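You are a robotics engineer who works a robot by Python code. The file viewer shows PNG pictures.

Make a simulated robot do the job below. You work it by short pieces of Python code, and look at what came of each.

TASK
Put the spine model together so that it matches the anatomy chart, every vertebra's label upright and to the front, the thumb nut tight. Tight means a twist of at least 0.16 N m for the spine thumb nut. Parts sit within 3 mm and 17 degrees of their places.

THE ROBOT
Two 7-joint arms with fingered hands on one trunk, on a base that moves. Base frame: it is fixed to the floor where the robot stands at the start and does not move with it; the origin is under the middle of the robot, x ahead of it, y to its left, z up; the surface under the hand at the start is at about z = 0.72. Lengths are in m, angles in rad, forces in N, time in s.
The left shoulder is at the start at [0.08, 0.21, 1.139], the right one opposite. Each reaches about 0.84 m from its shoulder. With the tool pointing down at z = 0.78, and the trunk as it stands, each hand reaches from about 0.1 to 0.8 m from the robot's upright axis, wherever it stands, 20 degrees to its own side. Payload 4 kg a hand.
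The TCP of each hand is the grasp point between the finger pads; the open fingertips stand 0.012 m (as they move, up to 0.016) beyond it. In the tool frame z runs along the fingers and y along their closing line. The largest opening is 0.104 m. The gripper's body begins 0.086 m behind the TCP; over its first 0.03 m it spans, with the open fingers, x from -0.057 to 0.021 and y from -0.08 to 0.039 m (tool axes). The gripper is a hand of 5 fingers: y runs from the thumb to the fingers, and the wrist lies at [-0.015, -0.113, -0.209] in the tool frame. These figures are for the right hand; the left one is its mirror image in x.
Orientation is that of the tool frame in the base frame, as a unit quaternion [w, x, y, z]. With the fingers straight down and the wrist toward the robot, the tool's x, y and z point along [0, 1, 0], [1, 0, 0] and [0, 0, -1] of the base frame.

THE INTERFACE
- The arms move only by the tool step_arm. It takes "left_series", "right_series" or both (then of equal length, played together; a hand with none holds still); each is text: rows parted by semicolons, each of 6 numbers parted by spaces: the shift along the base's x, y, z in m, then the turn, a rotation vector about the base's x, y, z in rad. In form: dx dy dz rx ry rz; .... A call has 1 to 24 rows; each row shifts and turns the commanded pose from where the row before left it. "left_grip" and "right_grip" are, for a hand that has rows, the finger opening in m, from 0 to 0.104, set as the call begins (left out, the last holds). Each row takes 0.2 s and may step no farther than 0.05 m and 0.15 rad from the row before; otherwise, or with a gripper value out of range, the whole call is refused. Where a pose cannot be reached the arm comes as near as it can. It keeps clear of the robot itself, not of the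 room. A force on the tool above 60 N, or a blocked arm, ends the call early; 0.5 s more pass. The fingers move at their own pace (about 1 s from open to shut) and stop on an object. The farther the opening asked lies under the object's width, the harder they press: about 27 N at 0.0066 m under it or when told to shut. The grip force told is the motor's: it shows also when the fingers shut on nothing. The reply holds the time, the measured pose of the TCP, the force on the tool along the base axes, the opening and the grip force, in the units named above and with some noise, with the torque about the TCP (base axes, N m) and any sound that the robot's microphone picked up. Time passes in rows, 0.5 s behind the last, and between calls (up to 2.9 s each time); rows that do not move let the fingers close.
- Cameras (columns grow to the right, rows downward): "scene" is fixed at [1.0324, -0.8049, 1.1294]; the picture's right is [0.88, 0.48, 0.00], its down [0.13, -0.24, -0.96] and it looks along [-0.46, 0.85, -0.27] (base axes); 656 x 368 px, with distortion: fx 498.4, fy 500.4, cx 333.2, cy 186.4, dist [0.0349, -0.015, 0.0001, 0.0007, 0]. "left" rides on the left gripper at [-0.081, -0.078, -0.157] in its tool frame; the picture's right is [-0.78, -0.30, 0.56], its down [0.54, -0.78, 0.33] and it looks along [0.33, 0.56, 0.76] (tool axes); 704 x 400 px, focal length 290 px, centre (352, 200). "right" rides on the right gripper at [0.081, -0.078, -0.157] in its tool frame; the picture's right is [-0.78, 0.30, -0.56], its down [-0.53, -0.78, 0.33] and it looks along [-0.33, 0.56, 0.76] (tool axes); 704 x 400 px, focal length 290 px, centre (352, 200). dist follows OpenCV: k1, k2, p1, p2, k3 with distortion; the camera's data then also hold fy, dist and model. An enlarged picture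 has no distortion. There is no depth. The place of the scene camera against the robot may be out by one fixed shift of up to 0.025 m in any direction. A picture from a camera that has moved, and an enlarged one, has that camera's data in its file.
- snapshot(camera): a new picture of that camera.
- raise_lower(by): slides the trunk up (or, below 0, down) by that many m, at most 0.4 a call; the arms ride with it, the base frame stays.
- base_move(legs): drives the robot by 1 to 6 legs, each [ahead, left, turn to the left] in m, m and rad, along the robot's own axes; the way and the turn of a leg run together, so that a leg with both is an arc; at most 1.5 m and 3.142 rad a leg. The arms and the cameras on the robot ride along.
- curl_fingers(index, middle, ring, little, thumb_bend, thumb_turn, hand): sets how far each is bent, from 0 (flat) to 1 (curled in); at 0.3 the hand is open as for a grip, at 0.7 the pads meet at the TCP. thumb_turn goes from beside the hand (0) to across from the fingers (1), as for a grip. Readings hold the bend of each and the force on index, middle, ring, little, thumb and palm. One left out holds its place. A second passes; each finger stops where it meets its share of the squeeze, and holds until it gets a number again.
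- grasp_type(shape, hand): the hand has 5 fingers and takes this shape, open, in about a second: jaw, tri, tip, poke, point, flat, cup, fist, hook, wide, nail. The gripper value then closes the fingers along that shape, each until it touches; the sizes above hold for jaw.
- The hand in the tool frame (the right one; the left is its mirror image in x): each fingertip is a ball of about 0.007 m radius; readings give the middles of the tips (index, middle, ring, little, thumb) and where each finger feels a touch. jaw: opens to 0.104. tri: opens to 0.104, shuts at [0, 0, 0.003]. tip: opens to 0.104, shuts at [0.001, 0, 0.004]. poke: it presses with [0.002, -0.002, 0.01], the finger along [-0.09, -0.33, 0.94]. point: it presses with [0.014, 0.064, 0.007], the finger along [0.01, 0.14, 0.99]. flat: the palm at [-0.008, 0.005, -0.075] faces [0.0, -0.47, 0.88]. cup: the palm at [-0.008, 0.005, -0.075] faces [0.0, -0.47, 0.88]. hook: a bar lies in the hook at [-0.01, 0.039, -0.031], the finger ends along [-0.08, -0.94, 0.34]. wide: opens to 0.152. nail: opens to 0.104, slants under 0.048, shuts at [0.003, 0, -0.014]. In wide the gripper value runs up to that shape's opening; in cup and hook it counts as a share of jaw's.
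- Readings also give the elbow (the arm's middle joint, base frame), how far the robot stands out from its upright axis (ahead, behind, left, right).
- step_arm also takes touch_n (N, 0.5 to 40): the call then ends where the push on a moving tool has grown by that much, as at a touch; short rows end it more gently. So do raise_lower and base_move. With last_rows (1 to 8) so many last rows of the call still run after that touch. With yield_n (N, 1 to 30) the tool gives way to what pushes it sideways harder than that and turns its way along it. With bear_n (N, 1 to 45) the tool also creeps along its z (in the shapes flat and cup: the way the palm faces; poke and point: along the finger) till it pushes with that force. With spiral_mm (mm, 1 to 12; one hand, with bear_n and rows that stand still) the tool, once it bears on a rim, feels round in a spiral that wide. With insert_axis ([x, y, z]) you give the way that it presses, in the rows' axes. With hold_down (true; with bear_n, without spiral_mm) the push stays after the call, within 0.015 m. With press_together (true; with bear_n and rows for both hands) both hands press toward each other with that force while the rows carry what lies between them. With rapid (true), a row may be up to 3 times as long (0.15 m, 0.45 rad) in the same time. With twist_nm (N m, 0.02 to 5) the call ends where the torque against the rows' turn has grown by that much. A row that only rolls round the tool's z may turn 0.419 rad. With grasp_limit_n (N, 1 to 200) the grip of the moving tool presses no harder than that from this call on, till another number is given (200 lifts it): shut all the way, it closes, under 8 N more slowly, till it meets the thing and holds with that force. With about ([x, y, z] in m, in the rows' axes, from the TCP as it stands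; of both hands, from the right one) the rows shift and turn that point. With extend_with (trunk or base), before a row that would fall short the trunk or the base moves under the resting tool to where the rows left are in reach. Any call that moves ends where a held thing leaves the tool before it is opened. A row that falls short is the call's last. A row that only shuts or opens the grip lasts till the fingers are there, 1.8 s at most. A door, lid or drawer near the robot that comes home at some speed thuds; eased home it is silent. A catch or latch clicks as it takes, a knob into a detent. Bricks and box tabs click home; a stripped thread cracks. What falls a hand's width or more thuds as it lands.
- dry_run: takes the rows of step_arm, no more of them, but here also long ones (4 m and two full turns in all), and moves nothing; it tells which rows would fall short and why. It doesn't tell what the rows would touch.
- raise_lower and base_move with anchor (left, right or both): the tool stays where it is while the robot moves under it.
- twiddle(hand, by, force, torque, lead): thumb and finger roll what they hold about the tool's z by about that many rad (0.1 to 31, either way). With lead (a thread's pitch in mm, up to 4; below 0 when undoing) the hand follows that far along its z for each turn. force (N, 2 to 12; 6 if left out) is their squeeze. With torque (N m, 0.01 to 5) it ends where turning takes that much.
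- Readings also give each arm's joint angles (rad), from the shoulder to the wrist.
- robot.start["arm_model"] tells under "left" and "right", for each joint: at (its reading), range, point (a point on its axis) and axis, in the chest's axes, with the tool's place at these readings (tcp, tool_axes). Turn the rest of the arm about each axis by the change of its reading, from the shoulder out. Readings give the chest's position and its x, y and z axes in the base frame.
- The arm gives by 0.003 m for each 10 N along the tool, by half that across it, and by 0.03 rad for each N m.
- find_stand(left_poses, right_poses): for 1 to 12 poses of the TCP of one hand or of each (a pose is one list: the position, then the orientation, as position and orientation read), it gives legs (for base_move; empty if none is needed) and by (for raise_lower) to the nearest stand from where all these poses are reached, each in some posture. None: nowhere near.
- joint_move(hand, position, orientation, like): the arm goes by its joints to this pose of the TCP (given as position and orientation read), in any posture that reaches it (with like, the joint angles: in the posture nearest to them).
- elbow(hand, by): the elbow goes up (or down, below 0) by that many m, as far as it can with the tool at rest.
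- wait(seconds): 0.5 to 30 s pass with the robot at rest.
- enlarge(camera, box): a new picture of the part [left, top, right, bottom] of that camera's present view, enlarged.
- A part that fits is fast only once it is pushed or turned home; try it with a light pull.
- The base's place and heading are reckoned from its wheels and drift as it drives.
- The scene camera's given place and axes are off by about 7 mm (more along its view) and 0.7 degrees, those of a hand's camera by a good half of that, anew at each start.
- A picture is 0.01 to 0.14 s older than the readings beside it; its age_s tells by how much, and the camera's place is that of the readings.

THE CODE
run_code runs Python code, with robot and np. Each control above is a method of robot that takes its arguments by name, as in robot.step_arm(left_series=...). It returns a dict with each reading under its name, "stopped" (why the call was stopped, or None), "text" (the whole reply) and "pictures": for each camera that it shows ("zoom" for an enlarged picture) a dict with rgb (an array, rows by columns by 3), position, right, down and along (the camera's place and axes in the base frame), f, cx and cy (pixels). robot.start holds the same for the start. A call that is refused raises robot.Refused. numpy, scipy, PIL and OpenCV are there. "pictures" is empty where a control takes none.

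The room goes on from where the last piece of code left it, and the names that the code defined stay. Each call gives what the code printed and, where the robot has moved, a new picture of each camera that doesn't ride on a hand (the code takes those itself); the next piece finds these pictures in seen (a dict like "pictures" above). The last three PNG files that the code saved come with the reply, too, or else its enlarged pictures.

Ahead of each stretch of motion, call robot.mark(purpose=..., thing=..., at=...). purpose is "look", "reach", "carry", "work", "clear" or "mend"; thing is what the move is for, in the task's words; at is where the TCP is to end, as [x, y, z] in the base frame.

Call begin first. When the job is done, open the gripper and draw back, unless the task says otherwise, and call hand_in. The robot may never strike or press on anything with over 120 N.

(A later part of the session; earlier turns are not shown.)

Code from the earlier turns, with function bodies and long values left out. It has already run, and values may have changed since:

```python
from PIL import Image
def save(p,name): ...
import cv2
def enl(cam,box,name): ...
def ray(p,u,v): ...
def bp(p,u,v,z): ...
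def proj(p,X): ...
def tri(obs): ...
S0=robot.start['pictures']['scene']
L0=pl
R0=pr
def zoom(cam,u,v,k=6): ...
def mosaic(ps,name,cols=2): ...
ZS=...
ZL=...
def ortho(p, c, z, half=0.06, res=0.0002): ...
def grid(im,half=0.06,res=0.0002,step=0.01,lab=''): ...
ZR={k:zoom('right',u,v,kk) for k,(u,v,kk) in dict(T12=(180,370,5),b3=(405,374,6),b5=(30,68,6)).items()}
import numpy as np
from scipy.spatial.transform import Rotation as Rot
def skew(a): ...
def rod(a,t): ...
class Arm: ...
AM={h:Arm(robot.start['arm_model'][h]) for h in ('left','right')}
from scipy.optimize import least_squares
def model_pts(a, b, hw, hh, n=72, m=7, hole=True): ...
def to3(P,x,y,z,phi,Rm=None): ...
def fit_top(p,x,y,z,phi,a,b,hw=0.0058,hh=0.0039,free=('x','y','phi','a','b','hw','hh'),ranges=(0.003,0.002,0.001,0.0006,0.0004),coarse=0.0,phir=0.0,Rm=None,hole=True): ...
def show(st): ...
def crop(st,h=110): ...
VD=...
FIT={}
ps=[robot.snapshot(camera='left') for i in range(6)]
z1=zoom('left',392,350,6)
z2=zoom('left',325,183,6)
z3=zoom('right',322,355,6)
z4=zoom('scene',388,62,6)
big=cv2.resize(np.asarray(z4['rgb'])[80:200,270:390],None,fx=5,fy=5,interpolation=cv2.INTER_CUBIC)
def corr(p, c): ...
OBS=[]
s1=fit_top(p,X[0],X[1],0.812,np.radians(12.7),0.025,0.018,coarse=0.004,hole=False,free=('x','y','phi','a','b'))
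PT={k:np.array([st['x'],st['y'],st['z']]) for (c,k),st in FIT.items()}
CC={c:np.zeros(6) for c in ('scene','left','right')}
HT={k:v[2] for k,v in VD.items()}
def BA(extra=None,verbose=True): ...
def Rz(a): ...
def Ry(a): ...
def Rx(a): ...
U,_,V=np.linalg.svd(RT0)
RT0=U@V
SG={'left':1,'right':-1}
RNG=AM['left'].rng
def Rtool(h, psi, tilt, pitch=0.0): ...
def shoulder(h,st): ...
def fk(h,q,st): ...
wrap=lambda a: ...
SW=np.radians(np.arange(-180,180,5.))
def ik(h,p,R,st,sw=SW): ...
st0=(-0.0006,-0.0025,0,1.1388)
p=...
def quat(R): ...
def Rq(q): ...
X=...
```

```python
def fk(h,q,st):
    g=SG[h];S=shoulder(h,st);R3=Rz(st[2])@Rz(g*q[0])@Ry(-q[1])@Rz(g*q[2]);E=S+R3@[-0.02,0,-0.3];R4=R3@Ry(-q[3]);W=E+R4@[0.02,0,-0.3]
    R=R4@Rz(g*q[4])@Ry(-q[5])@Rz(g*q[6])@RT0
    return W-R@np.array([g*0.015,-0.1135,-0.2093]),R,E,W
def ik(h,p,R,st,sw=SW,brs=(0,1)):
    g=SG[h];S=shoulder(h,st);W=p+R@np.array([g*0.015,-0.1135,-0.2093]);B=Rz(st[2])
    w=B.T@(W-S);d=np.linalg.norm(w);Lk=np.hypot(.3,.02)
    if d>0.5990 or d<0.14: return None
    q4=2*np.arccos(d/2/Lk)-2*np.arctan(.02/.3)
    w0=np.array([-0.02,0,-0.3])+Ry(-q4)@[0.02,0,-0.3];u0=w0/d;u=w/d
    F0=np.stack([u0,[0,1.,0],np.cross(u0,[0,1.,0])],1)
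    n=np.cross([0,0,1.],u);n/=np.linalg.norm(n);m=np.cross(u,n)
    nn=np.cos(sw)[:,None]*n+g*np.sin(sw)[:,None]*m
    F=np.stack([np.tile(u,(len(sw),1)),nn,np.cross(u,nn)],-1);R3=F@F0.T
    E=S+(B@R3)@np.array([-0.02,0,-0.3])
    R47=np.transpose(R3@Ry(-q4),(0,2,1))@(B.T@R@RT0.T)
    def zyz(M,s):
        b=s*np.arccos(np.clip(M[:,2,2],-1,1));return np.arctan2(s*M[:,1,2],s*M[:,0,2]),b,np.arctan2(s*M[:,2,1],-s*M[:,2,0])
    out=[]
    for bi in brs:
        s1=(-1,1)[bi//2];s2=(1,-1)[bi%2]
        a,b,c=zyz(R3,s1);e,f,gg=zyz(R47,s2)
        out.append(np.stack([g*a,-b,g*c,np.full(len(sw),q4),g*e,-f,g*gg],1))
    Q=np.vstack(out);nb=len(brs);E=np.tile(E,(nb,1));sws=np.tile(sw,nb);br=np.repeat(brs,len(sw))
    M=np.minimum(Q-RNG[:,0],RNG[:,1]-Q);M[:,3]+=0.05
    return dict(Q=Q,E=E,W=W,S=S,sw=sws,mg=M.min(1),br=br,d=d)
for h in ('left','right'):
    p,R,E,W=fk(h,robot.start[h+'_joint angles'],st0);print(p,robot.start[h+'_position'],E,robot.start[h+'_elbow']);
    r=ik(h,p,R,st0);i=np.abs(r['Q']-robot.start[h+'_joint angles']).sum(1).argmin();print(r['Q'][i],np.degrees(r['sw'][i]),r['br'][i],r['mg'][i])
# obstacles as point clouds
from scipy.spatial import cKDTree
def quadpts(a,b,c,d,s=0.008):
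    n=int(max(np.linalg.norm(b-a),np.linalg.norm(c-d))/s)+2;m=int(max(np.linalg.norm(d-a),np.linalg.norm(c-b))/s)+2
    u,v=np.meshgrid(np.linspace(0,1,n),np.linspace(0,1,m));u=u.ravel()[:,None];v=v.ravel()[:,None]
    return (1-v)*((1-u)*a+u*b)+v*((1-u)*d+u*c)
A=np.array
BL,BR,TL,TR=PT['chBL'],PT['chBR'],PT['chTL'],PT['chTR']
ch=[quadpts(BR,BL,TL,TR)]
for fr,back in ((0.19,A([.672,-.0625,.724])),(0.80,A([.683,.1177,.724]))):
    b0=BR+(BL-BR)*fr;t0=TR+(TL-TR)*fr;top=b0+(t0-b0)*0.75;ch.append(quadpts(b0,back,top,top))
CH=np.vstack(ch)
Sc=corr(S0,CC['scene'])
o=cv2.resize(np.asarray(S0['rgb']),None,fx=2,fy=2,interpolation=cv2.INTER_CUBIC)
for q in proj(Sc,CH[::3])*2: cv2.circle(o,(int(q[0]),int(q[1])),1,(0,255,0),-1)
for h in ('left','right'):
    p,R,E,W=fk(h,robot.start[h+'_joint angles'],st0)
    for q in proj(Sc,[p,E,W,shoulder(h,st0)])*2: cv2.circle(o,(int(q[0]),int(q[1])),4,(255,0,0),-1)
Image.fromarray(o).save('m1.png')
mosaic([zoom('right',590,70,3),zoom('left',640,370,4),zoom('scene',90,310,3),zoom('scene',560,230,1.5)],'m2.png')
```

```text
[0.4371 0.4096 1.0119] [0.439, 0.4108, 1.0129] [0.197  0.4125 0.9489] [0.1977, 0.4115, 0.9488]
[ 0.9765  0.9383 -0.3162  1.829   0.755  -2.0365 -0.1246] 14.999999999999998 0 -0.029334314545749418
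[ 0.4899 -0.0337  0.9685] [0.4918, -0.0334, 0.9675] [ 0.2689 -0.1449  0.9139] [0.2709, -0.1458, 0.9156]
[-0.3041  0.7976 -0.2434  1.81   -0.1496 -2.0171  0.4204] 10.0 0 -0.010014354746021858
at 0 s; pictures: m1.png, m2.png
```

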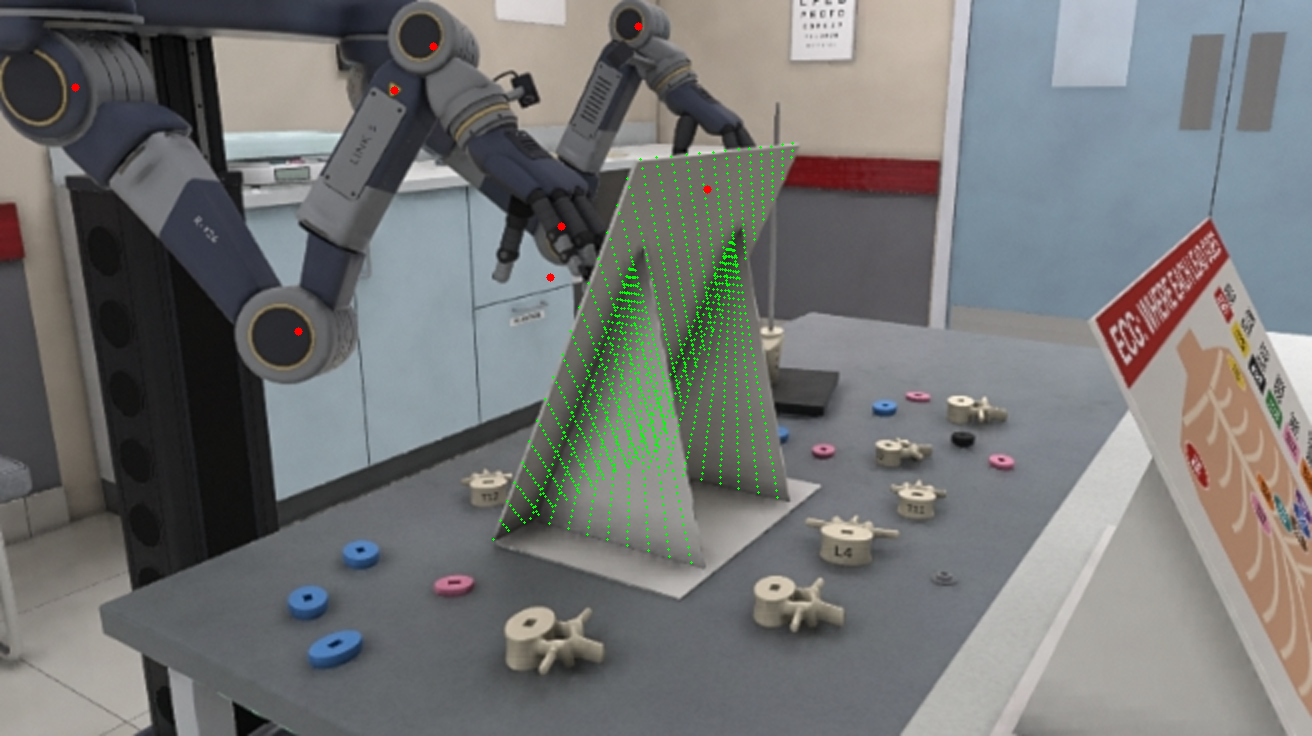

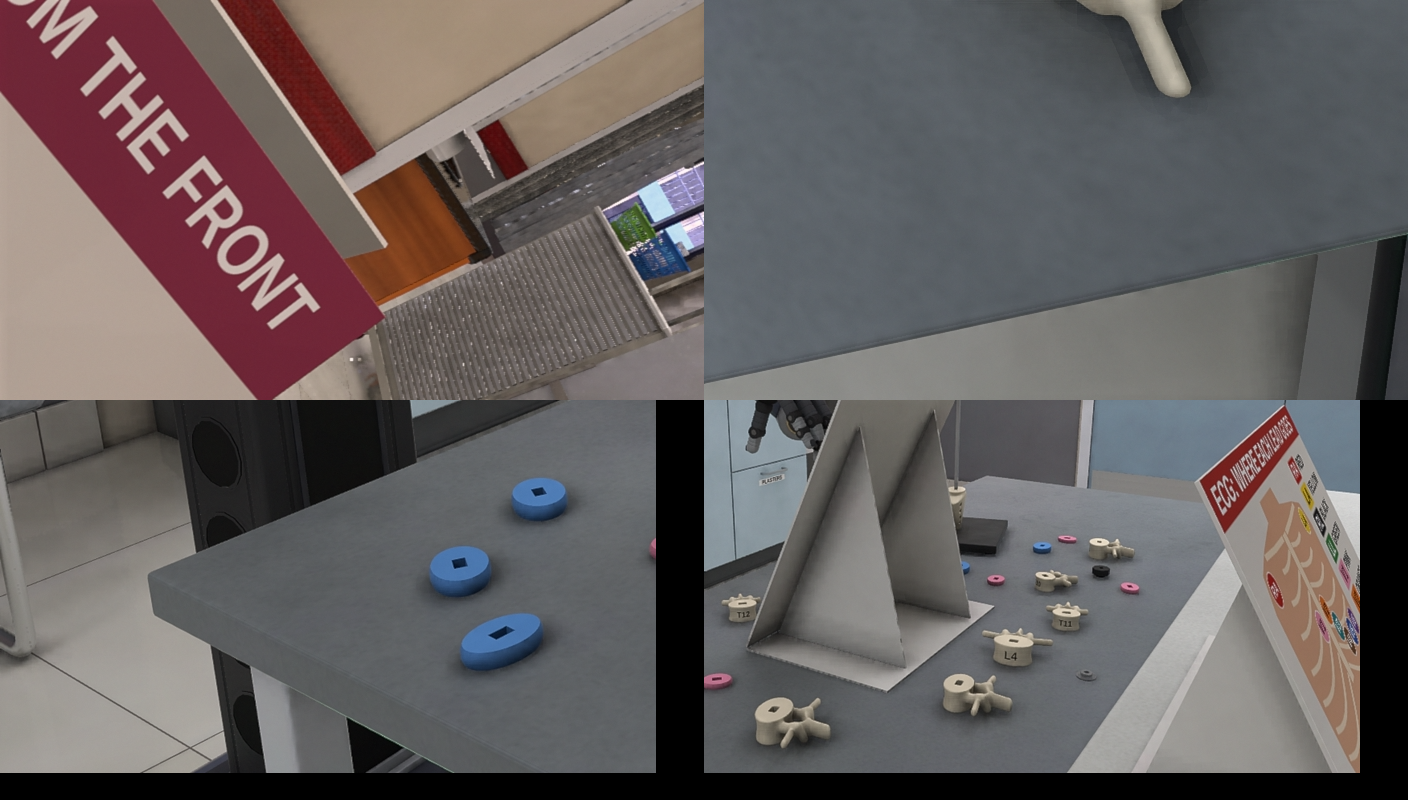

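```python
zr=corr(zoom('right',590,70,3),CC['right']);zs=corr(zoom('scene',560,230,1.5),CC['scene'])
E1,e=tri([(zr,387,243),(zs,1197-704,80)]);E2=bp(zs,1287-704,5,E1[2]);print('ECG top',E1,e,E2)
zl=corr(zoom('scene',90,310,3),CC['scene'])
for u in (255,300,352):
    o,d=ray(zl,u,330);print('leg',[ (o+d*t).round(3) for t in (0.98,1.02,1.06)])
zb=corr(zoom('left',640,370,4),CC['left']);print('base?',bp(zb,1375-704,300,0.25),bp(zb,1310-704,300,0.0))
PHI={'L5':11.2,'L4':98.6,'L3':9.5,'L2':5.7,'L1':79.5,'T12':132,'T11':101.6,'T10':44.3,'T9':162.9,'b1':59.1,'b2':56.1,'b3':-8,'b4':2,'b5':16.6,'p1':-51.8,'p2':5.2,'p3':23.5,'p4':88.5}
PHIR=12.5
ROD=PT['tip'].copy()
ecg=quadpts(E1,E2,E2+A([.17,0,-.33]),E1+A([.17,0,-.33]));ecg2=quadpts(E1,E2,E2+A([0,0,-.33]),E1+A([0,0,-.33]))
TCH=cKDTree(np.vstack([CH,ecg,ecg2]))
def rodcloud(top):
    P=[np.stack([np.full(80,ROD[0]),np.full(80,ROD[1]),np.linspace(.72,1.124,80)],1)]
    for z in np.arange(.76,top+1e-6,0.012):
        loc=A([[-.018,0],[0,.024],[0,-.024],[.024,.045],[.024,-.045],[.06,0],[.04,0],[-.012,.018],[-.012,-.018]]) if z>0.82 else A([[0,.045],[0,-.045],[.018,0],[-.018,0]])
        P.append(to3(loc,ROD[0],ROD[1],z,np.radians(PHIR)))
    return np.vstack(P)
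def seg(a,b,n): return a[...,None,:]+(b-a)[...,None,:]*np.linspace(0,1,n)[:,None]
def handsph(h):
    P=[(-.017,-.005,-.085,.043),(-.017,-.03,-.11,.043),(-.016,-.055,-.135,.043),(-.015,-.075,-.158,.046),(-.015,-.095,-.185,.045),(-.015,-.1135,-.2093,.052),
       (.086,-.087,-.168,.028),(.05,-.095,-.18,.02),(.006,.03,-.055,.018),(-.02,.03,-.055,.018),(-.042,.025,-.06,.017),(0,-.035,-.06,.018)]
    P=A(P);P[:,0]*=-SG[h];return P
HS={h:handsph(h) for h in SG}
def tabledist(X,r):
    # height over the table (with room for parts), or the gap in front of its edge
    edge=0.283+0.095*(X[...,1]-0.1)
    dz=X[...,2]-0.72;dx=edge-X[...,0];dy=-0.365-0.13*(X[...,0]-0.25)-X[...,1]
    dh=np.maximum(dx,dy)
    return np.where((dh>0)&(dz>0),np.hypot(dh,dz),np.maximum(dh,dz))-r
def armclear(r,trees,idx=None):
    E=r['E'] if idx is None else r['E'][idx];S=np.broadcast_to(r['S'],E.shape);W=np.broadcast_to(r['W'],E.shape)
    X=np.concatenate([seg(S,E,6),seg(E,W,8)[:,1:-1]],1);rad=A([.075,.065,.055,.055,.055,.066]+[.05,.046,.046,.046,.046,.046])
    c=tabledist(X,rad).min(1)-0.03
    for T in trees: c=np.minimum(c,(T.query(X.reshape(-1,3))[0].reshape(X.shape[:2])-rad).min(1))
    return c
def handclear(h,p,R,trees):
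    X=p+HS[h][:,:3]@R.T
    return min([(T.query(X)[0]-HS[h][:,3]).min() for T in trees]+[1])
SWN=np.radians(np.arange(-30,121,10.))
def feas(h,p,R,st,trees,sw=SWN,mj=0.08,mc=0.03,brs=(0,)):
    r=ik(h,p,R,st,sw,brs)
    if r is None or r['d']>0.59: return []
    i=np.where(r['mg']>mj)[0]
    if len(i)==0: return []
    c=armclear(r,trees,i)
    return [int(round(np.degrees(s))) for s in r['sw'][i[c>mc]]]
TROD=cKDTree(rodcloud(1.1));TRODlo=cKDTree(rodcloud(0.9))
def gz(k): return 0.72+(HT[k]-0.010 if k in HT else 0.005)
for k in PHI:
    for h in SG:
        out=[]
        for off in ((90,-90) if k in HT else (0,180,90,-90)):
            psi=np.degrees(wrap(np.radians(PHI[k]+off)));p=A([*PT[k][:2],gz(k)])
            out.append('%4.0f:%.3f'%(psi,handclear(h,p,Rtool(h,psi,35),[TCH,TROD])))
        print(k,h,out)
```

```text
ECG top [ 0.9944 -0.3538  1.0453] [0.0002114965171522157, 0.00021149651715233428] [1.0326 0.0614 1.0453]
leg [array([ 0.319, -0.358,  0.64 ]), array([ 0.29, -0.34,  0.62]), array([ 0.261, -0.322,  0.599])]
leg [array([ 0.334, -0.341,  0.635]), array([ 0.305, -0.322,  0.614]), array([ 0.276, -0.303,  0.594])]
leg [array([ 0.351, -0.322,  0.629]), array([ 0.323, -0.302,  0.608]), array([ 0.295, -0.282,  0.587])]
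base? [0.2066 0.1776 0.25  ] [0.1735 0.1647 0.    ]
L5 left [' 101:0.119', ' -79:0.046']
L5 right [' 101:0.135', ' -79:0.029']
L4 left ['-171:0.059', '   9:-0.035']
L4 right ['-171:0.057', '   9:0.035']
L3 left [' 100:0.090', ' -80:0.210']
L3 right [' 100:0.216', ' -80:0.061']
L2 left ['  96:0.021', ' -84:0.098']
L2 right ['  96:0.055', ' -84:-0.025']
L1 left [' 170:-0.047', ' -11:0.057']
L1 right [' 170:0.042', ' -11:-0.006']
T12 left ['-138:-0.044', '  42:0.071']
T12 right ['-138:0.073', '  42:0.004']
T11 left ['-168:0.037', '  12:0.066']
T11 right ['-168:0.097', '  12:0.062']
T10 left [' 134:0.030', ' -46:0.135']
T10 right [' 134:0.187', ' -46:0.041']
T9 left ['-107:0.029', '  73:0.134']
T9 right ['-107:0.126', '  73:0.016']
b1 left ['  59:0.098', '-121:-0.003', ' 149:0.140', ' -31:0.037']
b1 right ['  59:0.074', '-121:0.099', ' 149:-0.029', ' -31:0.133']
b2 left ['  56:0.131', '-124:0.097', ' 146:0.190', ' -34:0.070']
b2 right ['  56:0.146', '-124:0.107', ' 146:0.070', ' -34:0.198']
b3 left ['  -8:0.088', ' 172:0.217', '  82:0.162', ' -98:0.085']
b3 right ['  -8:0.224', ' 172:0.060', '  82:0.168', ' -98:0.113']
b4 left ['   2:-0.002', '-178:0.084', '  92:0.007', ' -88:0.126']
b4 right ['   2:0.020', '-178:0.076', '  92:0.128', ' -88:-0.004']
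b5 left ['  17:0.017', '-163:0.064', ' 107:-0.017', ' -73:0.037']
b5 right ['  17:-0.038', '-163:0.034', ' 107:0.047', ' -73:0.029']
p1 left [' -52:-0.043', ' 128:0.068', '  38:0.002', '-142:0.025']
p1 right [' -52:0.072', ' 128:0.025', '  38:0.079', '-142:-0.017']
p2 left ['   5:-0.016', '-175:0.049', '  95:-0.042', ' -85:0.115']
p2 right ['   5:-0.047', '-175:0.113', '  95:0.067', ' -85:0.008']
p3 left ['  24:0.096', '-156:0.154', ' 114:0.099', ' -66:0.255']
p3 right ['  24:0.117', '-156:0.240', ' 114:0.178', ' -66:0.101']
p4 left ['  88:-0.025', ' -92:0.154', ' 178:0.101', '  -2:0.078']
p4 right ['  88:0.133', ' -92:0.066', ' 178:0.131', '  -2:-0.006']
at 0 s; pictures: 095_zoom.png, 096_zoom.png, 097_zoom.png
```

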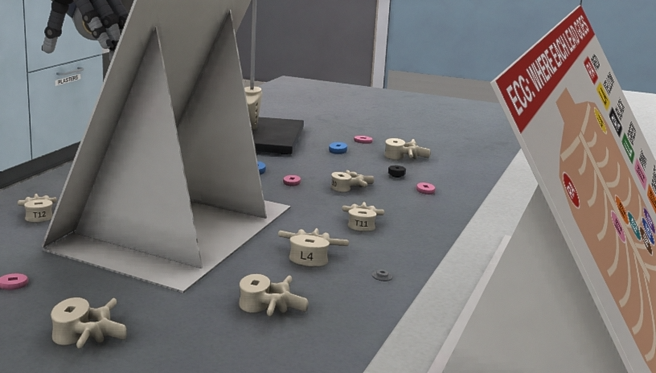

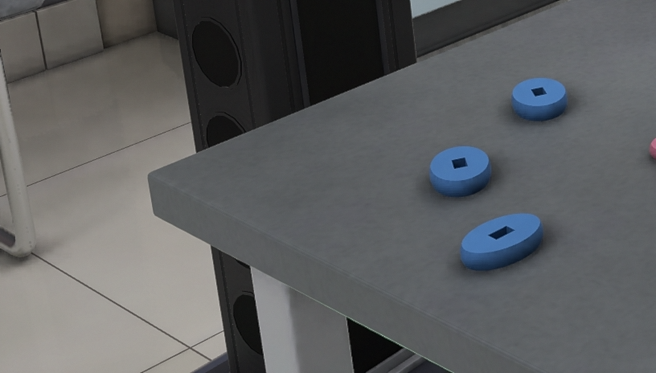

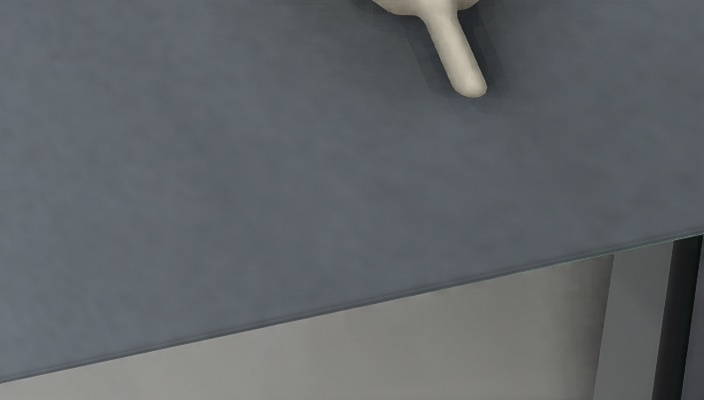

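```python
import itertools,time
def base_ok(x,y,th):
    B=Rz(th)[:2,:2]
    for leg in ((0.30,-0.32),(0.42,0.96)):
        l=B.T@(A(leg)-[x,y]);d=np.maximum(np.abs(l)-[0.27,0.27],0)
        if np.linalg.norm(d)<0.06: return False
    for c in ((-.045,.08),(-.045,-.08),(-.26,.08),(-.26,-.08)):
        w=B@c+[x,y]
        if w[0]>0.283+0.095*(w[1]-0.1)-0.04 and w[1]>-0.42: return False
    return True
GR=[(x,y,np.radians(t),z) for x in (0,.075,.15,.225,.275) for y in np.arange(-.2,.81,.1) for t in (-40,-20,0,20,40) for z in (1.0,1.14,1.28) if base_ok(x,y,np.radians(t))]
print(len(GR));GRa=A(GR)
t0=time.time()
TILT=35
FM={}
def fmap(h,poses,trees):
    out=np.zeros(len(GR),int)
    for i,st in enumerate(GR):
        n=99
        for p,R in poses:
            n=min(n,len(feas(h,p,R,st,trees)))
            if n==0: break
        out[i]=n
    return out
for h in SG:
    for psi in (12.5,102.5,-77.5):
        R=Rtool(h,psi,TILT)
        for nm,z in (('top',1.15),('mid',0.97),('low',0.83)):
            p=A([ROD[0],ROD[1],z]);T=cKDTree(rodcloud(z-0.06))
            FM['rod',h,psi,nm]=fmap(h,[(p,R)],[TCH,T])
        print(h,psi,'handclear',round(handclear(h,A([ROD[0],ROD[1],.83]),R,[TCH]),3),[(FM['rod',h,psi,nm]>=3).sum() for nm in ('top','mid','low')],(np.minimum(FM['rod',h,psi,'top'],FM['rod',h,psi,'low'])>=3).sum(),time.time()-t0)
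for k in PHI:
    for h in SG:
        for off in ((90,-90) if k in HT else (0,180,90,-90)):
            psi=np.degrees(wrap(np.radians(PHI[k]+off)));p=A([*PT[k][:2],gz(k)]);R=Rtool(h,psi,TILT)
            hc=handclear(h,p,R,[TCH,TROD])
            if hc<0.015 or abs(psi)>140: continue
            FM[k,h,off]=m=fmap(h,[(p,R)],[TCH,TROD])
            if (m>=2).sum(): 
                g=GRa[m>=2];print(k,h,off,'psi %.0f hc %.3f n %d'%(psi,hc,len(g)),'x',g[:,0].min(),g[:,0].max(),'y %.1f %.1f'%(g[:,1].min(),g[:,1].max()))
print(time.time()-t0)
```

```text
498
left 12.5 handclear 0.303 [np.int64(284), np.int64(329), np.int64(320)] 253 1.9108500480651855
left 102.5 handclear 0.187 [np.int64(55), np.int64(139), np.int64(148)] 43 3.0419528484344482
left -77.5 handclear 0.247 [np.int64(201), np.int64(269), np.int64(273)] 180 4.043889999389648
right 12.5 handclear 0.162 [np.int64(360), np.int64(373), np.int64(327)] 302 7.185307025909424
right 102.5 handclear 0.161 [np.int64(118), np.int64(155), np.int64(153)] 82 8.075773477554321
right -77.5 handclear 0.24 [np.int64(48), np.int64(130), np.int64(167)] 40 9.145414352416992
L5 left 90 psi 101 hc 0.119 n 1 x 0.0 0.0 y -0.1 -0.1
L5 right 90 psi 101 hc 0.135 n 10 x 0.15 0.275 y 0.0 0.2
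L5 right -90 psi -79 hc 0.029 n 211 x 0.0 0.275 y -0.1 0.6
L4 right -90 psi 9 hc 0.035 n 19 x 0.0 0.275 y -0.1 0.2
L3 left 90 psi 100 hc 0.090 n 76 x 0.0 0.275 y -0.1 0.6
L3 left -90 psi -80 hc 0.210 n 31 x 0.15 0.275 y 0.3 0.7
L3 right 90 psi 100 hc 0.216 n 8 x 0.225 0.275 y 0.4 0.6
L3 right -90 psi -80 hc 0.061 n 23 x 0.0 0.275 y 0.3 0.8
L2 left 90 psi 96 hc 0.021 n 1 x 0.0 0.0 y -0.1 -0.1
L2 left -90 psi -84 hc 0.098 n 2 x 0.225 0.275 y 0.2 0.2
L2 right 90 psi 96 hc 0.055 n 3 x 0.15 0.275 y 0.0 0.1
L1 left -90 psi -11 hc 0.057 n 293 x 0.0 0.275 y -0.1 0.8
T12 left -90 psi 42 hc 0.071 n 160 x 0.0 0.275 y -0.1 0.4
T12 right 90 psi -138 hc 0.073 n 237 x 0.0 0.275 y -0.1 0.8
T11 left -90 psi 12 hc 0.066 n 80 x 0.0 0.275 y -0.1 0.6
T10 left 90 psi 134 hc 0.030 n 7 x 0.15 0.275 y 0.1 0.3
T10 left -90 psi -46 hc 0.135 n 77 x 0.075 0.275 y 0.1 0.7
T10 right -90 psi -46 hc 0.041 n 193 x 0.0 0.275 y 0.1 0.8
T9 left 90 psi -107 hc 0.029 n 103 x 0.0 0.275 y -0.1 0.6
T9 left -90 psi 73 hc 0.134 n 200 x 0.0 0.275 y -0.1 0.5
T9 right 90 psi -107 hc 0.126 n 262 x 0.0 0.275 y 0.0 0.8
T9 right -90 psi 73 hc 0.016 n 263 x 0.0 0.275 y -0.1 0.7
b1 left 0 psi 59 hc 0.098 n 44 x 0.0 0.225 y -0.1 0.2
b1 left -90 psi -31 hc 0.037 n 138 x 0.0 0.275 y -0.1 0.4
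b1 right 0 psi 59 hc 0.074 n 89 x 0.0 0.275 y -0.1 0.3
b1 right 180 psi -121 hc 0.099 n 239 x 0.0 0.275 y -0.1 0.7
b1 right -90 psi -31 hc 0.133 n 154 x 0.0 0.275 y -0.1 0.5
b2 left 0 psi 56 hc 0.131 n 25 x 0.0 0.15 y -0.1 0.1
b2 left 180 psi -124 hc 0.097 n 1 x 0.075 0.075 y 0.0 0.0
b2 left -90 psi -34 hc 0.070 n 89 x 0.0 0.275 y -0.1 0.3
b2 right 0 psi 56 hc 0.146 n 52 x 0.0 0.275 y -0.1 0.2
b2 right 180 psi -124 hc 0.107 n 218 x 0.0 0.275 y -0.1 0.6
b2 right -90 psi -34 hc 0.198 n 146 x 0.0 0.275 y -0.1 0.4
b3 left 0 psi -8 hc 0.088 n 55 x 0.0 0.275 y -0.1 0.2
b3 left 90 psi 82 hc 0.162 n 2 x 0.0 0.0 y -0.1 -0.1
b3 right 0 psi -8 hc 0.224 n 95 x 0.0 0.275 y -0.1 0.3
b3 right 90 psi 82 hc 0.168 n 23 x 0.0 0.275 y -0.1 0.2
b3 right -90 psi -98 hc 0.113 n 192 x 0.0 0.275 y -0.1 0.6
b4 left -90 psi -88 hc 0.126 n 67 x 0.075 0.275 y 0.3 0.7
b4 right 0 psi 2 hc 0.020 n 219 x 0.0 0.275 y 0.0 0.8
b4 right 90 psi 92 hc 0.128 n 24 x 0.075 0.275 y 0.3 0.6
b5 left 0 psi 17 hc 0.017 n 205 x 0.0 0.275 y -0.1 0.8
b5 left -90 psi -73 hc 0.037 n 82 x 0.075 0.275 y 0.1 0.7
b5 right 90 psi 107 hc 0.047 n 6 x 0.15 0.275 y 0.4 0.6
b5 right -90 psi -73 hc 0.029 n 263 x 0.0 0.275 y 0.0 0.8
p1 left 180 psi 128 hc 0.068 n 2 x 0.0 0.075 y -0.1 0.0
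p1 right 0 psi -52 hc 0.072 n 190 x 0.0 0.275 y -0.1 0.6
p1 right 180 psi 128 hc 0.025 n 52 x 0.0 0.275 y -0.1 0.3
p1 right 90 psi 38 hc 0.079 n 85 x 0.0 0.275 y -0.1 0.3
p2 left -90 psi -85 hc 0.115 n 36 x 0.15 0.275 y 0.1 0.6
p2 right 90 psi 95 hc 0.067 n 2 x 0.225 0.275 y 0.4 0.5
p3 left 0 psi 24 hc 0.096 n 77 x 0.075 0.275 y 0.0 0.7
p3 left 90 psi 114 hc 0.099 n 24 x 0.075 0.275 y 0.0 0.3
p3 left -90 psi -66 hc 0.255 n 7 x 0.225 0.275 y 0.5 0.6
p3 right 0 psi 24 hc 0.117 n 14 x 0.075 0.275 y 0.4 0.6
p3 right -90 psi -66 hc 0.101 n 104 x 0.0 0.275 y 0.2 0.7
p4 left 180 psi -92 hc 0.154 n 53 x 0.075 0.275 y 0.3 0.7
p4 left -90 psi -2 hc 0.078 n 239 x 0.0 0.275 y 0.1 0.8
p4 right 0 psi 88 hc 0.133 n 24 x 0.075 0.275 y 0.3 0.6
p4 right 180 psi -92 hc 0.066 n 69 x 0.0 0.275 y 0.4 0.8
30.08679986000061
at 0 s; pictures: none, as the robot has not moved
```

```python
TILT=29
GR2=[(x,y,np.radians(t),z) for x in (.05,.1,.15,.2,.25,.28) for y in np.arange(-.2,.31,.05) for t in (-15,0,15,30,45,60) for z in (0.95,1.05,1.15,1.25) if base_ok(x,y,np.radians(t))]
print(len(GR2))
def listst(h,p,R,trees,G,mn=2,mc=0.03):
    out={}
    for st in G:
        f=feas(h,p,R,st,trees,mc=mc)
        if len(f)>=mn: out.setdefault((round(st[0],2),round(st[1],2),round(np.degrees(st[2]))),[]).append((st[3],f[0],f[-1]))
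    return out
T2=[TCH,TROD]
res={}
for nm,k,psi,tl in (('L2','L2',90,TILT),('L4','L4',8.6,TILT),('L5','L5',95,TILT),('col','collar',45,0)):
    p=A([*PT[k][:2],gz(k)]);R=Rtool('right',psi,tl);res[nm]=listst('right',p,R,T2,GR2);print(nm,handclear('right',p,R,T2),len(res[nm]))
for key in sorted(res['L2']): print(key,[ (nm,res[nm].get(key)) for nm in res])
# heights: overlay of lower outlines
ims=[]
for k,hs in (('b3',(.008,.009,.010)),('p1',(.005,.006,.007)),('L5',(.026,.028,.030)),('L4',(.026,.028,.030)),('T12',(.022,.024,.026)),('T11',(.020,.022,.024))):
    st=FIT['scene',k];p=st['p'];o=cv2.resize(np.asarray(p['rgb']),None,fx=2,fy=2,interpolation=cv2.INTER_CUBIC)
    P,N,K=model_pts(st['a'],st['b'],0,0,n=48,hole=False)
    for hh,col in zip(hs,((255,0,0),(0,255,0),(255,255,0))):
        for q in proj(p,to3(P,st['x'],st['y'],st['z']-hh,st['phi']))*2: cv2.circle(o,(int(q[0]),int(q[1])),1,col,-1)
    u,v=(st['uv']*2).astype(int);ims.append(o[max(v-90,0):v+290,u-240:u+240])
mosaic(ims,'m1.png',3)
```

```text
728
L2 0.08168880607939968 19
L4 0.02347624085937563 35
L5 0.13953893271877402 49
col 0.09862066558935675 37
(0.1, np.float64(-0.05), 45) [('L2', [(0.95, 80, 120)]), ('L4', [(0.95, 70, 120), (1.05, 50, 110)]), ('L5', [(0.95, 110, 120), (1.05, 80, 120), (1.15, 60, 120)]), ('col', [(0.95, 60, 120), (1.05, 50, 110)])]
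(0.15, np.float64(-0.0), 30) [('L2', [(0.95, 70, 120), (1.05, 40, 120)]), ('L4', [(0.95, 70, 120), (1.05, 60, 120), (1.15, 80, 120)]), ('L5', [(0.95, 90, 120), (1.05, 80, 120), (1.15, 60, 120), (1.25, -30, 120)]), ('col', [(0.95, 60, 120), (1.05, 40, 120), (1.15, 70, 100)])]
(0.15, np.float64(-0.0), 45) [('L2', [(0.95, 80, 120), (1.05, 60, 120), (1.15, 80, 110)]), ('L4', [(0.95, 70, 110), (1.05, 90, 110)]), ('L5', [(1.25, 0, 120)]), ('col', [(0.95, 70, 120), (1.05, 50, 120), (1.15, 70, 110)])]
(0.15, np.float64(0.05), 30) [('L2', [(0.95, 90, 120), (1.05, 60, 120)]), ('L4', [(0.95, 70, 100), (1.05, 70, 100)]), ('L5', [(0.95, 110, 120), (1.05, 90, 120), (1.15, 70, 120)]), ('col', [(0.95, 60, 110), (1.05, 50, 110)])]
(0.15, np.float64(0.05), 45) [('L2', [(0.95, 90, 120), (1.05, 90, 110)]), ('L4', None), ('L5', None), ('col', [(0.95, 80, 110), (1.05, 60, 100)])]
(0.2, np.float64(-0.0), 15) [('L2', [(0.95, 60, 110), (1.05, 40, 120)]), ('L4', [(0.95, 70, 120), (1.05, 60, 120), (1.15, 50, 120)]), ('L5', [(0.95, 80, 120), (1.05, 70, 120), (1.15, 60, 120), (1.25, 10, 120)]), ('col', [(0.95, 60, 120), (1.05, 30, 120), (1.15, 50, 120)])]
(0.2, np.float64(0.05), 15) [('L2', [(0.95, 70, 120), (1.05, 50, 120)]), ('L4', [(0.95, 70, 120), (1.05, 60, 120), (1.15, 80, 120)]), ('L5', [(0.95, 90, 120), (1.05, 80, 120), (1.15, 60, 120), (1.25, -30, 120)]), ('col', [(0.95, 60, 120), (1.05, 40, 120), (1.15, 60, 110)])]
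(0.2, np.float64(0.05), 30) [('L2', [(0.95, 70, 120), (1.05, 60, 120), (1.15, 50, 120)]), ('L4', [(0.95, 80, 120), (1.05, 60, 120), (1.15, 90, 120)]), ('L5', [(0.95, 110, 120), (1.05, 90, 120), (1.15, 70, 120), (1.25, 30, 120)]), ('col', [(0.95, 70, 120), (1.05, 50, 120), (1.15, 60, 120)])]
(0.2, np.float64(0.05), 45) [('L2', [(0.95, 90, 120), (1.05, 70, 120), (1.15, 70, 120)]), ('L4', None), ('L5', [(1.25, 40, 120)]), ('col', [(0.95, 100, 120), (1.05, 70, 120), (1.15, 70, 120)])]
(0.2, np.float64(0.1), 15) [('L2', [(0.95, 90, 120), (1.05, 60, 120)]), ('L4', [(0.95, 70, 100), (1.05, 80, 90)]), ('L5', [(0.95, 110, 120), (1.05, 90, 120), (1.15, 70, 120)]), ('col', [(0.95, 60, 110), (1.05, 50, 110)])]
(0.2, np.float64(0.1), 30) [('L2', [(0.95, 90, 120), (1.05, 70, 120)]), ('L4', [(0.95, 80, 90)]), ('L5', [(0.95, 110, 120), (1.05, 100, 120), (1.15, 80, 120)]), ('col', [(0.95, 90, 110), (1.05, 60, 110)])]
(0.25, np.float64(0.05), 0) [('L2', [(0.95, 60, 120), (1.05, 40, 120)]), ('L4', [(0.95, 70, 120), (1.05, 60, 120), (1.15, 60, 120)]), ('L5', [(0.95, 90, 120), (1.05, 70, 120), (1.15, 60, 120), (1.25, 10, 120)]), ('col', [(0.95, 60, 120), (1.05, 40, 120), (1.15, 50, 110)])]
(0.25, np.float64(0.05), 15) [('L2', [(0.95, 60, 120), (1.05, 50, 120), (1.15, 30, 120)]), ('L4', [(0.95, 80, 120), (1.05, 60, 120), (1.15, 60, 120), (1.25, 90, 110)]), ('L5', [(0.95, 90, 120), (1.05, 80, 120), (1.15, 70, 120), (1.25, 40, 120)]), ('col', [(0.95, 70, 120), (1.05, 50, 120), (1.15, 40, 120), (1.25, 70, 120)])]
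(0.25, np.float64(0.1), 0) [('L2', [(0.95, 80, 120), (1.05, 50, 120)]), ('L4', [(0.95, 70, 110), (1.05, 60, 110)]), ('L5', [(0.95, 100, 120), (1.05, 80, 120), (1.15, 70, 120), (1.25, -30, 120)]), ('col', [(0.95, 60, 120), (1.05, 50, 120), (1.15, 80, 100)])]
(0.25, np.float64(0.1), 15) [('L2', [(0.95, 70, 120), (1.05, 60, 120), (1.15, 50, 120)]), ('L4', [(0.95, 80, 110), (1.05, 60, 120), (1.15, 100, 120)]), ('L5', [(0.95, 100, 120), (1.05, 90, 120), (1.15, 70, 120), (1.25, 30, 120)]), ('col', [(0.95, 70, 120), (1.05, 50, 120), (1.15, 60, 120)])]
(0.25, np.float64(0.15), 0) [('L2', [(0.95, 100, 120)]), ('L4', [(0.95, 70, 90)]), ('L5', [(1.05, 100, 120), (1.15, 80, 120)]), ('col', [(0.95, 70, 110), (1.05, 60, 100)])]
(0.25, np.float64(0.15), 15) [('L2', [(1.05, 80, 120)]), ('L4', None), ('L5', [(1.05, 100, 120), (1.15, 80, 120)]), ('col', [(0.95, 90, 110), (1.05, 70, 110)])]
(0.28, np.float64(0.1), 0) [('L2', [(0.95, 70, 120), (1.05, 50, 120), (1.15, 50, 120)]), ('L4', [(0.95, 80, 120), (1.05, 60, 120), (1.15, 80, 120)]), ('L5', [(0.95, 100, 120), (1.05, 80, 120), (1.15, 70, 120), (1.25, 30, 120)]), ('col', [(0.95, 70, 120), (1.05, 50, 120), (1.15, 60, 120)])]
(0.28, np.float64(0.15), 0) [('L2', [(0.95, 80, 120), (1.05, 70, 120)]), ('L4', [(0.95, 70, 100)]), ('L5', [(0.95, 110, 120), (1.05, 90, 120), (1.15, 80, 120), (1.25, 0, 120)]), ('col', [(0.95, 80, 120), (1.05, 60, 110)])]
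at 0 s; pictures: m1.png
```

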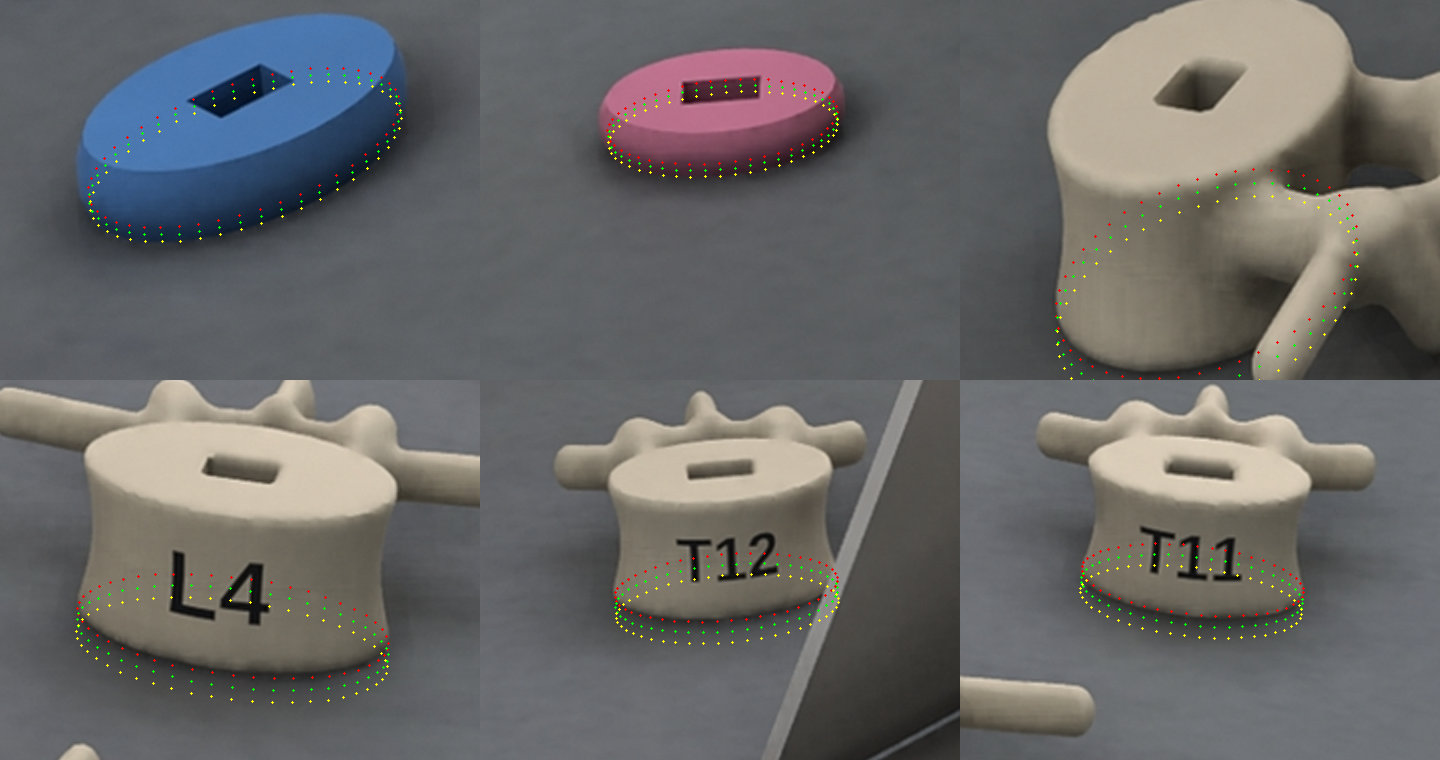

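```python
from scipy.interpolate import CubicSpline, PchipInterpolator
from scipy.spatial.transform import RotationSpline
HT.update({'L5':.0268,'L4':.0261,'L3':.0253,'L2':.0245,'L1':.0236,'T12':.0225,'T11':.021,'T10':.0202,'T9':.0194})
ST=dict(robot.start);LOG=[]
def upd(r):
    for k,v in r.items():
        if k!='pictures': ST[k]=v
    LOG.append({k:v for k,v in ST.items() if k not in('pictures','arm_model','text')});return r
def stand():
    x,y,th=ST['robot x, y, heading'];return (x,y,th,ST['chest position'][2])
def pose(h): return A(ST[h+'_position']),Rq(ST[h+'_orientation'])
def angles(h,R):
    # psi, tilt, pitch of Rtool
    M=R@np.eye(3);y=M[:,1];psi=np.arctan2(y[1],y[0]);pitch=-np.arcsin(y[2])
    R0=Rtool(h,np.degrees(psi),0,np.degrees(pitch));D=R0.T@R
    return A([np.degrees(psi),-SG[h]*np.degrees(np.arctan2(D[0,2],D[2,2])),np.degrees(pitch)])
def swivel(h,st=None,q=None):
    st=st or stand();q=ST[h+'_joint angles'] if q is None else q;p,R,E,W=fk(h,q,st);S=shoulder(h,st)
    u=(W-S)/np.linalg.norm(W-S);e=(E-S)-u*((E-S)@u);n=np.cross([0,0,1.],u);n/=np.linalg.norm(n);m=np.cross(u,n)
    return np.degrees(np.arctan2(SG[h]*(e@n),-(e@m)))
def spline(h,wps,p0=None,R0=None,vmax=0.04,wmax=0.12,nmin=2,a0=None):
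    # wps: list of (position,(psi,tilt,pitch)); returns list of poses, one for each row
    if p0 is None: p0,R0=pose(h)
    a0=angles(h,R0) if a0 is None else A(a0,float)
    a1=A(wps[0][1],float);a0=a0.copy();a0[0]+=360*np.round((a1[0]-a0[0])/360) if abs(a1[0]-a0[0])>200 else 0
    K=A([[*p0,*a0]]+[[*p,*a] for p,a in wps],float)
    d=np.maximum(np.linalg.norm(np.diff(K[:,:3],axis=0),axis=1)/vmax,np.radians(np.linalg.norm(np.diff(K[:,3:],axis=0),axis=1))/wmax)+1e-6
    s=np.r_[0,np.cumsum(d)];f=PchipInterpolator(s,K) if len(K)>2 else (lambda t:K[0]+np.outer(np.atleast_1d(t)/s[-1],K[1]-K[0]))
    ss=np.linspace(0,s[-1],400);D=f(ss);Rs=Rot.from_matrix([Rtool(h,*a) for a in D[:,3:]])
    dl=np.maximum(np.linalg.norm(np.diff(D[:,:3],axis=0),axis=1)/vmax,(Rs[1:]*Rs[:-1].inv()).magnitude()/wmax);L=np.r_[0,np.cumsum(dl)]
    n=max(nmin,int(np.ceil(L[-1]+1.6)));w=np.ones(n)
    if n>=5: w[[0,-1]]=0.45;w[[1,-2]]=0.8
    elif n>=3: w[[0,-1]]=0.55
    t=np.interp(np.cumsum(w)/w.sum()*L[-1],L,ss);D=f(t)
    return [(x[:3],Rtool(h,*x[3:])) for x in D]
def rows(path,p0,R0):
    out=[]
    for p,R in path:
        out.append(np.r_[p-p0,Rot.from_matrix(R@R0.T).as_rotvec()]);p0,R0=p,R
    return out
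def txt(rs): return '; '.join(' '.join('%.5f'%v for v in r) for r in rs)
STACK=[0.8146]
def trees(excl=None): return [TCH,cKDTree(rodcloud(STACK[0]))]
SWF=np.radians(np.arange(-60,141,5.))
def rngs(v):
    if not len(v): return '-'
    v=A(v);b=np.where(np.diff(v)>5)[0];return ','.join('%d..%d'%(a,c) for a,c in zip(v[np.r_[0,b+1]],v[np.r_[b,len(v)-1]]))
def check(h,path,st=None,tr=None,every=1):
    st=st or stand();tr=tr or trees()
    for i,(p,R) in enumerate(path):
        if i%every and i!=len(path)-1: continue
        r=ik(h,p,R,st,SWF,(0,))
        if r is None: print(i,p,'out of reach');continue
        c=armclear(r,tr);sw=np.round(np.degrees(r['sw'])).astype(int)
        print('%2d'%i,p.round(3),angles(h,R).round(0),'d %.2f hand %.3f'%(r['d'],handclear(h,p,R,tr)),'joints',rngs(sw[r['mg']>0.03]),'| clear',rngs(sw[c>0.02]))
def brief(h,r=None):
    p,R=pose(h)
    print(h,'t',ST['time_s'],'p',p,'ang',angles(h,R).round(1),'F',ST[h+'_ft_force'],'w',ST[h+'_width'],'gf',ST[h+'_grip_force'],'sw %.0f'%swivel(h),'q',ST[h+'_joint angles'],'zc',ST['chest position'][2],'stop',ST['stopped'])
def play(h,path,grip=None,hold=0,**kw):
    p0,R0=pose(h);rs=rows(path,p0,R0)+[np.zeros(6)]*hold
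    for i in range(0,len(rs),24):
        a={h+'_series':txt(rs[i:i+24])}
        if grip is not None and i==0: a[h+'_grip']=grip
        r=upd(robot.step_arm(**a,**kw))
        if r['stopped']: break
    brief(h);return r
print(swivel('left'),swivel('right'),angles('left',Rtool('left',20,30,10)),angles('right',Rtool('right',20,30,10)))
pth=spline('left',[((0.50,0.335,0.93),(6,12,0)),((0.588,0.303,0.80),(16.6,29,0))])
check('left',pth)
print(robot.dry_run(left_series=txt(rows(pth,*pose('left'))))['text'])
```

```text
17.326525899268162 7.769222636794208 [20. 30. 10.] [20. 30. 10.]
 0 [0.446 0.398 1.003] [1. 1. 0.] d 0.33 hand 0.031 joints 20..120 | clear -60..140
 1 [0.46  0.377 0.985] [2. 4. 0.] d 0.33 hand 0.037 joints 15..120 | clear -60..140
 2 [0.478 0.354 0.96 ] [4. 8. 0.] d 0.33 hand 0.051 joints -60..-55,5..125 | clear -60..140
 3 [0.498 0.336 0.933] [ 6. 12.  0.] d 0.34 hand 0.062 joints -60..130 | clear -60..140
 4 [0.519 0.324 0.903] [ 8. 16. -0.] d 0.36 hand 0.067 joints -60..140 | clear -60..140
 5 [0.54  0.314 0.872] [11. 20. -0.] d 0.38 hand 0.069 joints -60..140 | clear -60..140
 6 [0.561 0.307 0.84 ] [13. 24. -0.] d 0.40 hand 0.068 joints -60..140 | clear -60..140
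 7 [0.578 0.303 0.815] [15. 27. -0.] d 0.42 hand 0.064 joints -60..140 | clear -60..140
 8 [0.588 0.303 0.8  ] [17. 29. -0.] d 0.44 hand 0.059 joints -60..140 | clear -60..140
every row is in reach
left fingertips at the last pose, as now bent (base frame): [[0.645, 0.311, 0.799], [0.642, 0.325, 0.79], [0.638, 0.342, 0.786], [0.629, 0.362, 0.795], [0.531, 0.283, 0.797]]
at 0 s; pictures: scene
```

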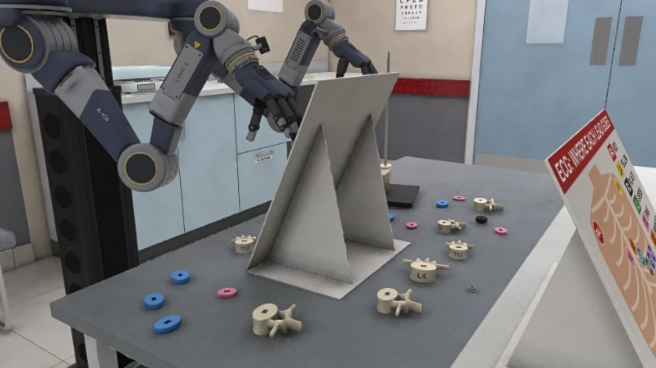

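```python
robot.mark(purpose='reach',thing='thick (blue) disc, first',at=[0.590,0.301,0.731])
pth=spline('left',[((0.455,0.355,0.985),(2,3,0)),((0.515,0.32,0.91),(8,15,0))])
r=play('left',pth)
r=upd(robot.grasp_type(shape='tip',hand='left'));print(r['text'])
def snap(cam,name=None):
    p=robot.snapshot(camera=cam)['pictures'][cam]
    if name: save(p,name)
    return p
L1p=snap('left','l1.png')
```

```text
left t 2.4 p [0.5151 0.3166 0.9086] ang [ 8.  15.2  0.1] F [-0.5, -0.2, -0.4] w 0.1038 gf 0.1 sw 26 q [1.014, 0.728, -0.723, 1.768, 0.738, -1.576, 0.258] zc 1.1388 stop None
time_s: 3.3
left_position: [0.5151, 0.3167, 0.9088]
left_orientation: [0.099, 0.65, 0.748, -0.087]
left_ft_force: [0.6, 0.2, 0.7]
left_wrist_torque: [0.04, 0.01, -0.01]
left_width: 0.1033
left_grip_force: 0.0
left_shape: tip
left_bend: [0.31, 0.9, 0.92, 0.92, 0.3, 0.97]
left_finger forces: [0.0, 0.0, 0.0, 0.1, 0.0, 0.0]
left_fingertips: [[0.0001, 0.058, 0.0029], [0.0093, -0.0034, -0.0418], [0.0256, -0.0075, -0.0494], [0.0359, -0.0102, -0.0561], [-0.0002, -0.059, 0.0018]]
left_joint angles: [1.014, 0.728, -0.723, 1.768, 0.738, -1.578, 0.258]
left_elbow: [0.1674, 0.3784, 0.9071]
right_position: [0.4916, -0.0339, 0.9674]
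right_orientation: [0.002, 0.707, 0.707, -0.002]
right_ft_force: [0.3, -0.5, 0.1]
right_wrist_torque: [0.0, -0.01, -0.03]
right_width: 0.1035
right_grip_force: 0.1
right_shape: jaw
right_bend: [0.3, 0.3, 0.3, 0.3, 0.3, 0.97]
right_finger forces: [0.1, 0.0, 0.1, 0.0, 0.1, 0.1]
right_fingertips: [[0.0062, 0.0585, 0.0032], [-0.0115, 0.0585, 0.0039], [-0.028, 0.0593, 0.0003], [-0.0432, 0.0574, -0.0194], [-0.0004, -0.0585, 0.0023]]
right_joint angles: [-0.346, 0.792, -0.19, 1.81, -0.188, -2.014, 0.387]
right_elbow: [0.2709, -0.1458, 0.9156]
trunk travel left (down, up): [-0.514, 0.326]
robot x, y, heading: [-0.0006, -0.0025, 0.0]
stands out: [0.582, 0.27, 0.444, 0.291]
chest position: [0.0027, 0.0016, 1.1388]
chest axes: [[1.0, 0.0, -0.0024], [0.0, 1.0, -0.0011], [0.0024, 0.0011, 1.0]]
at 3 s; pictures: scene, l1.png
```

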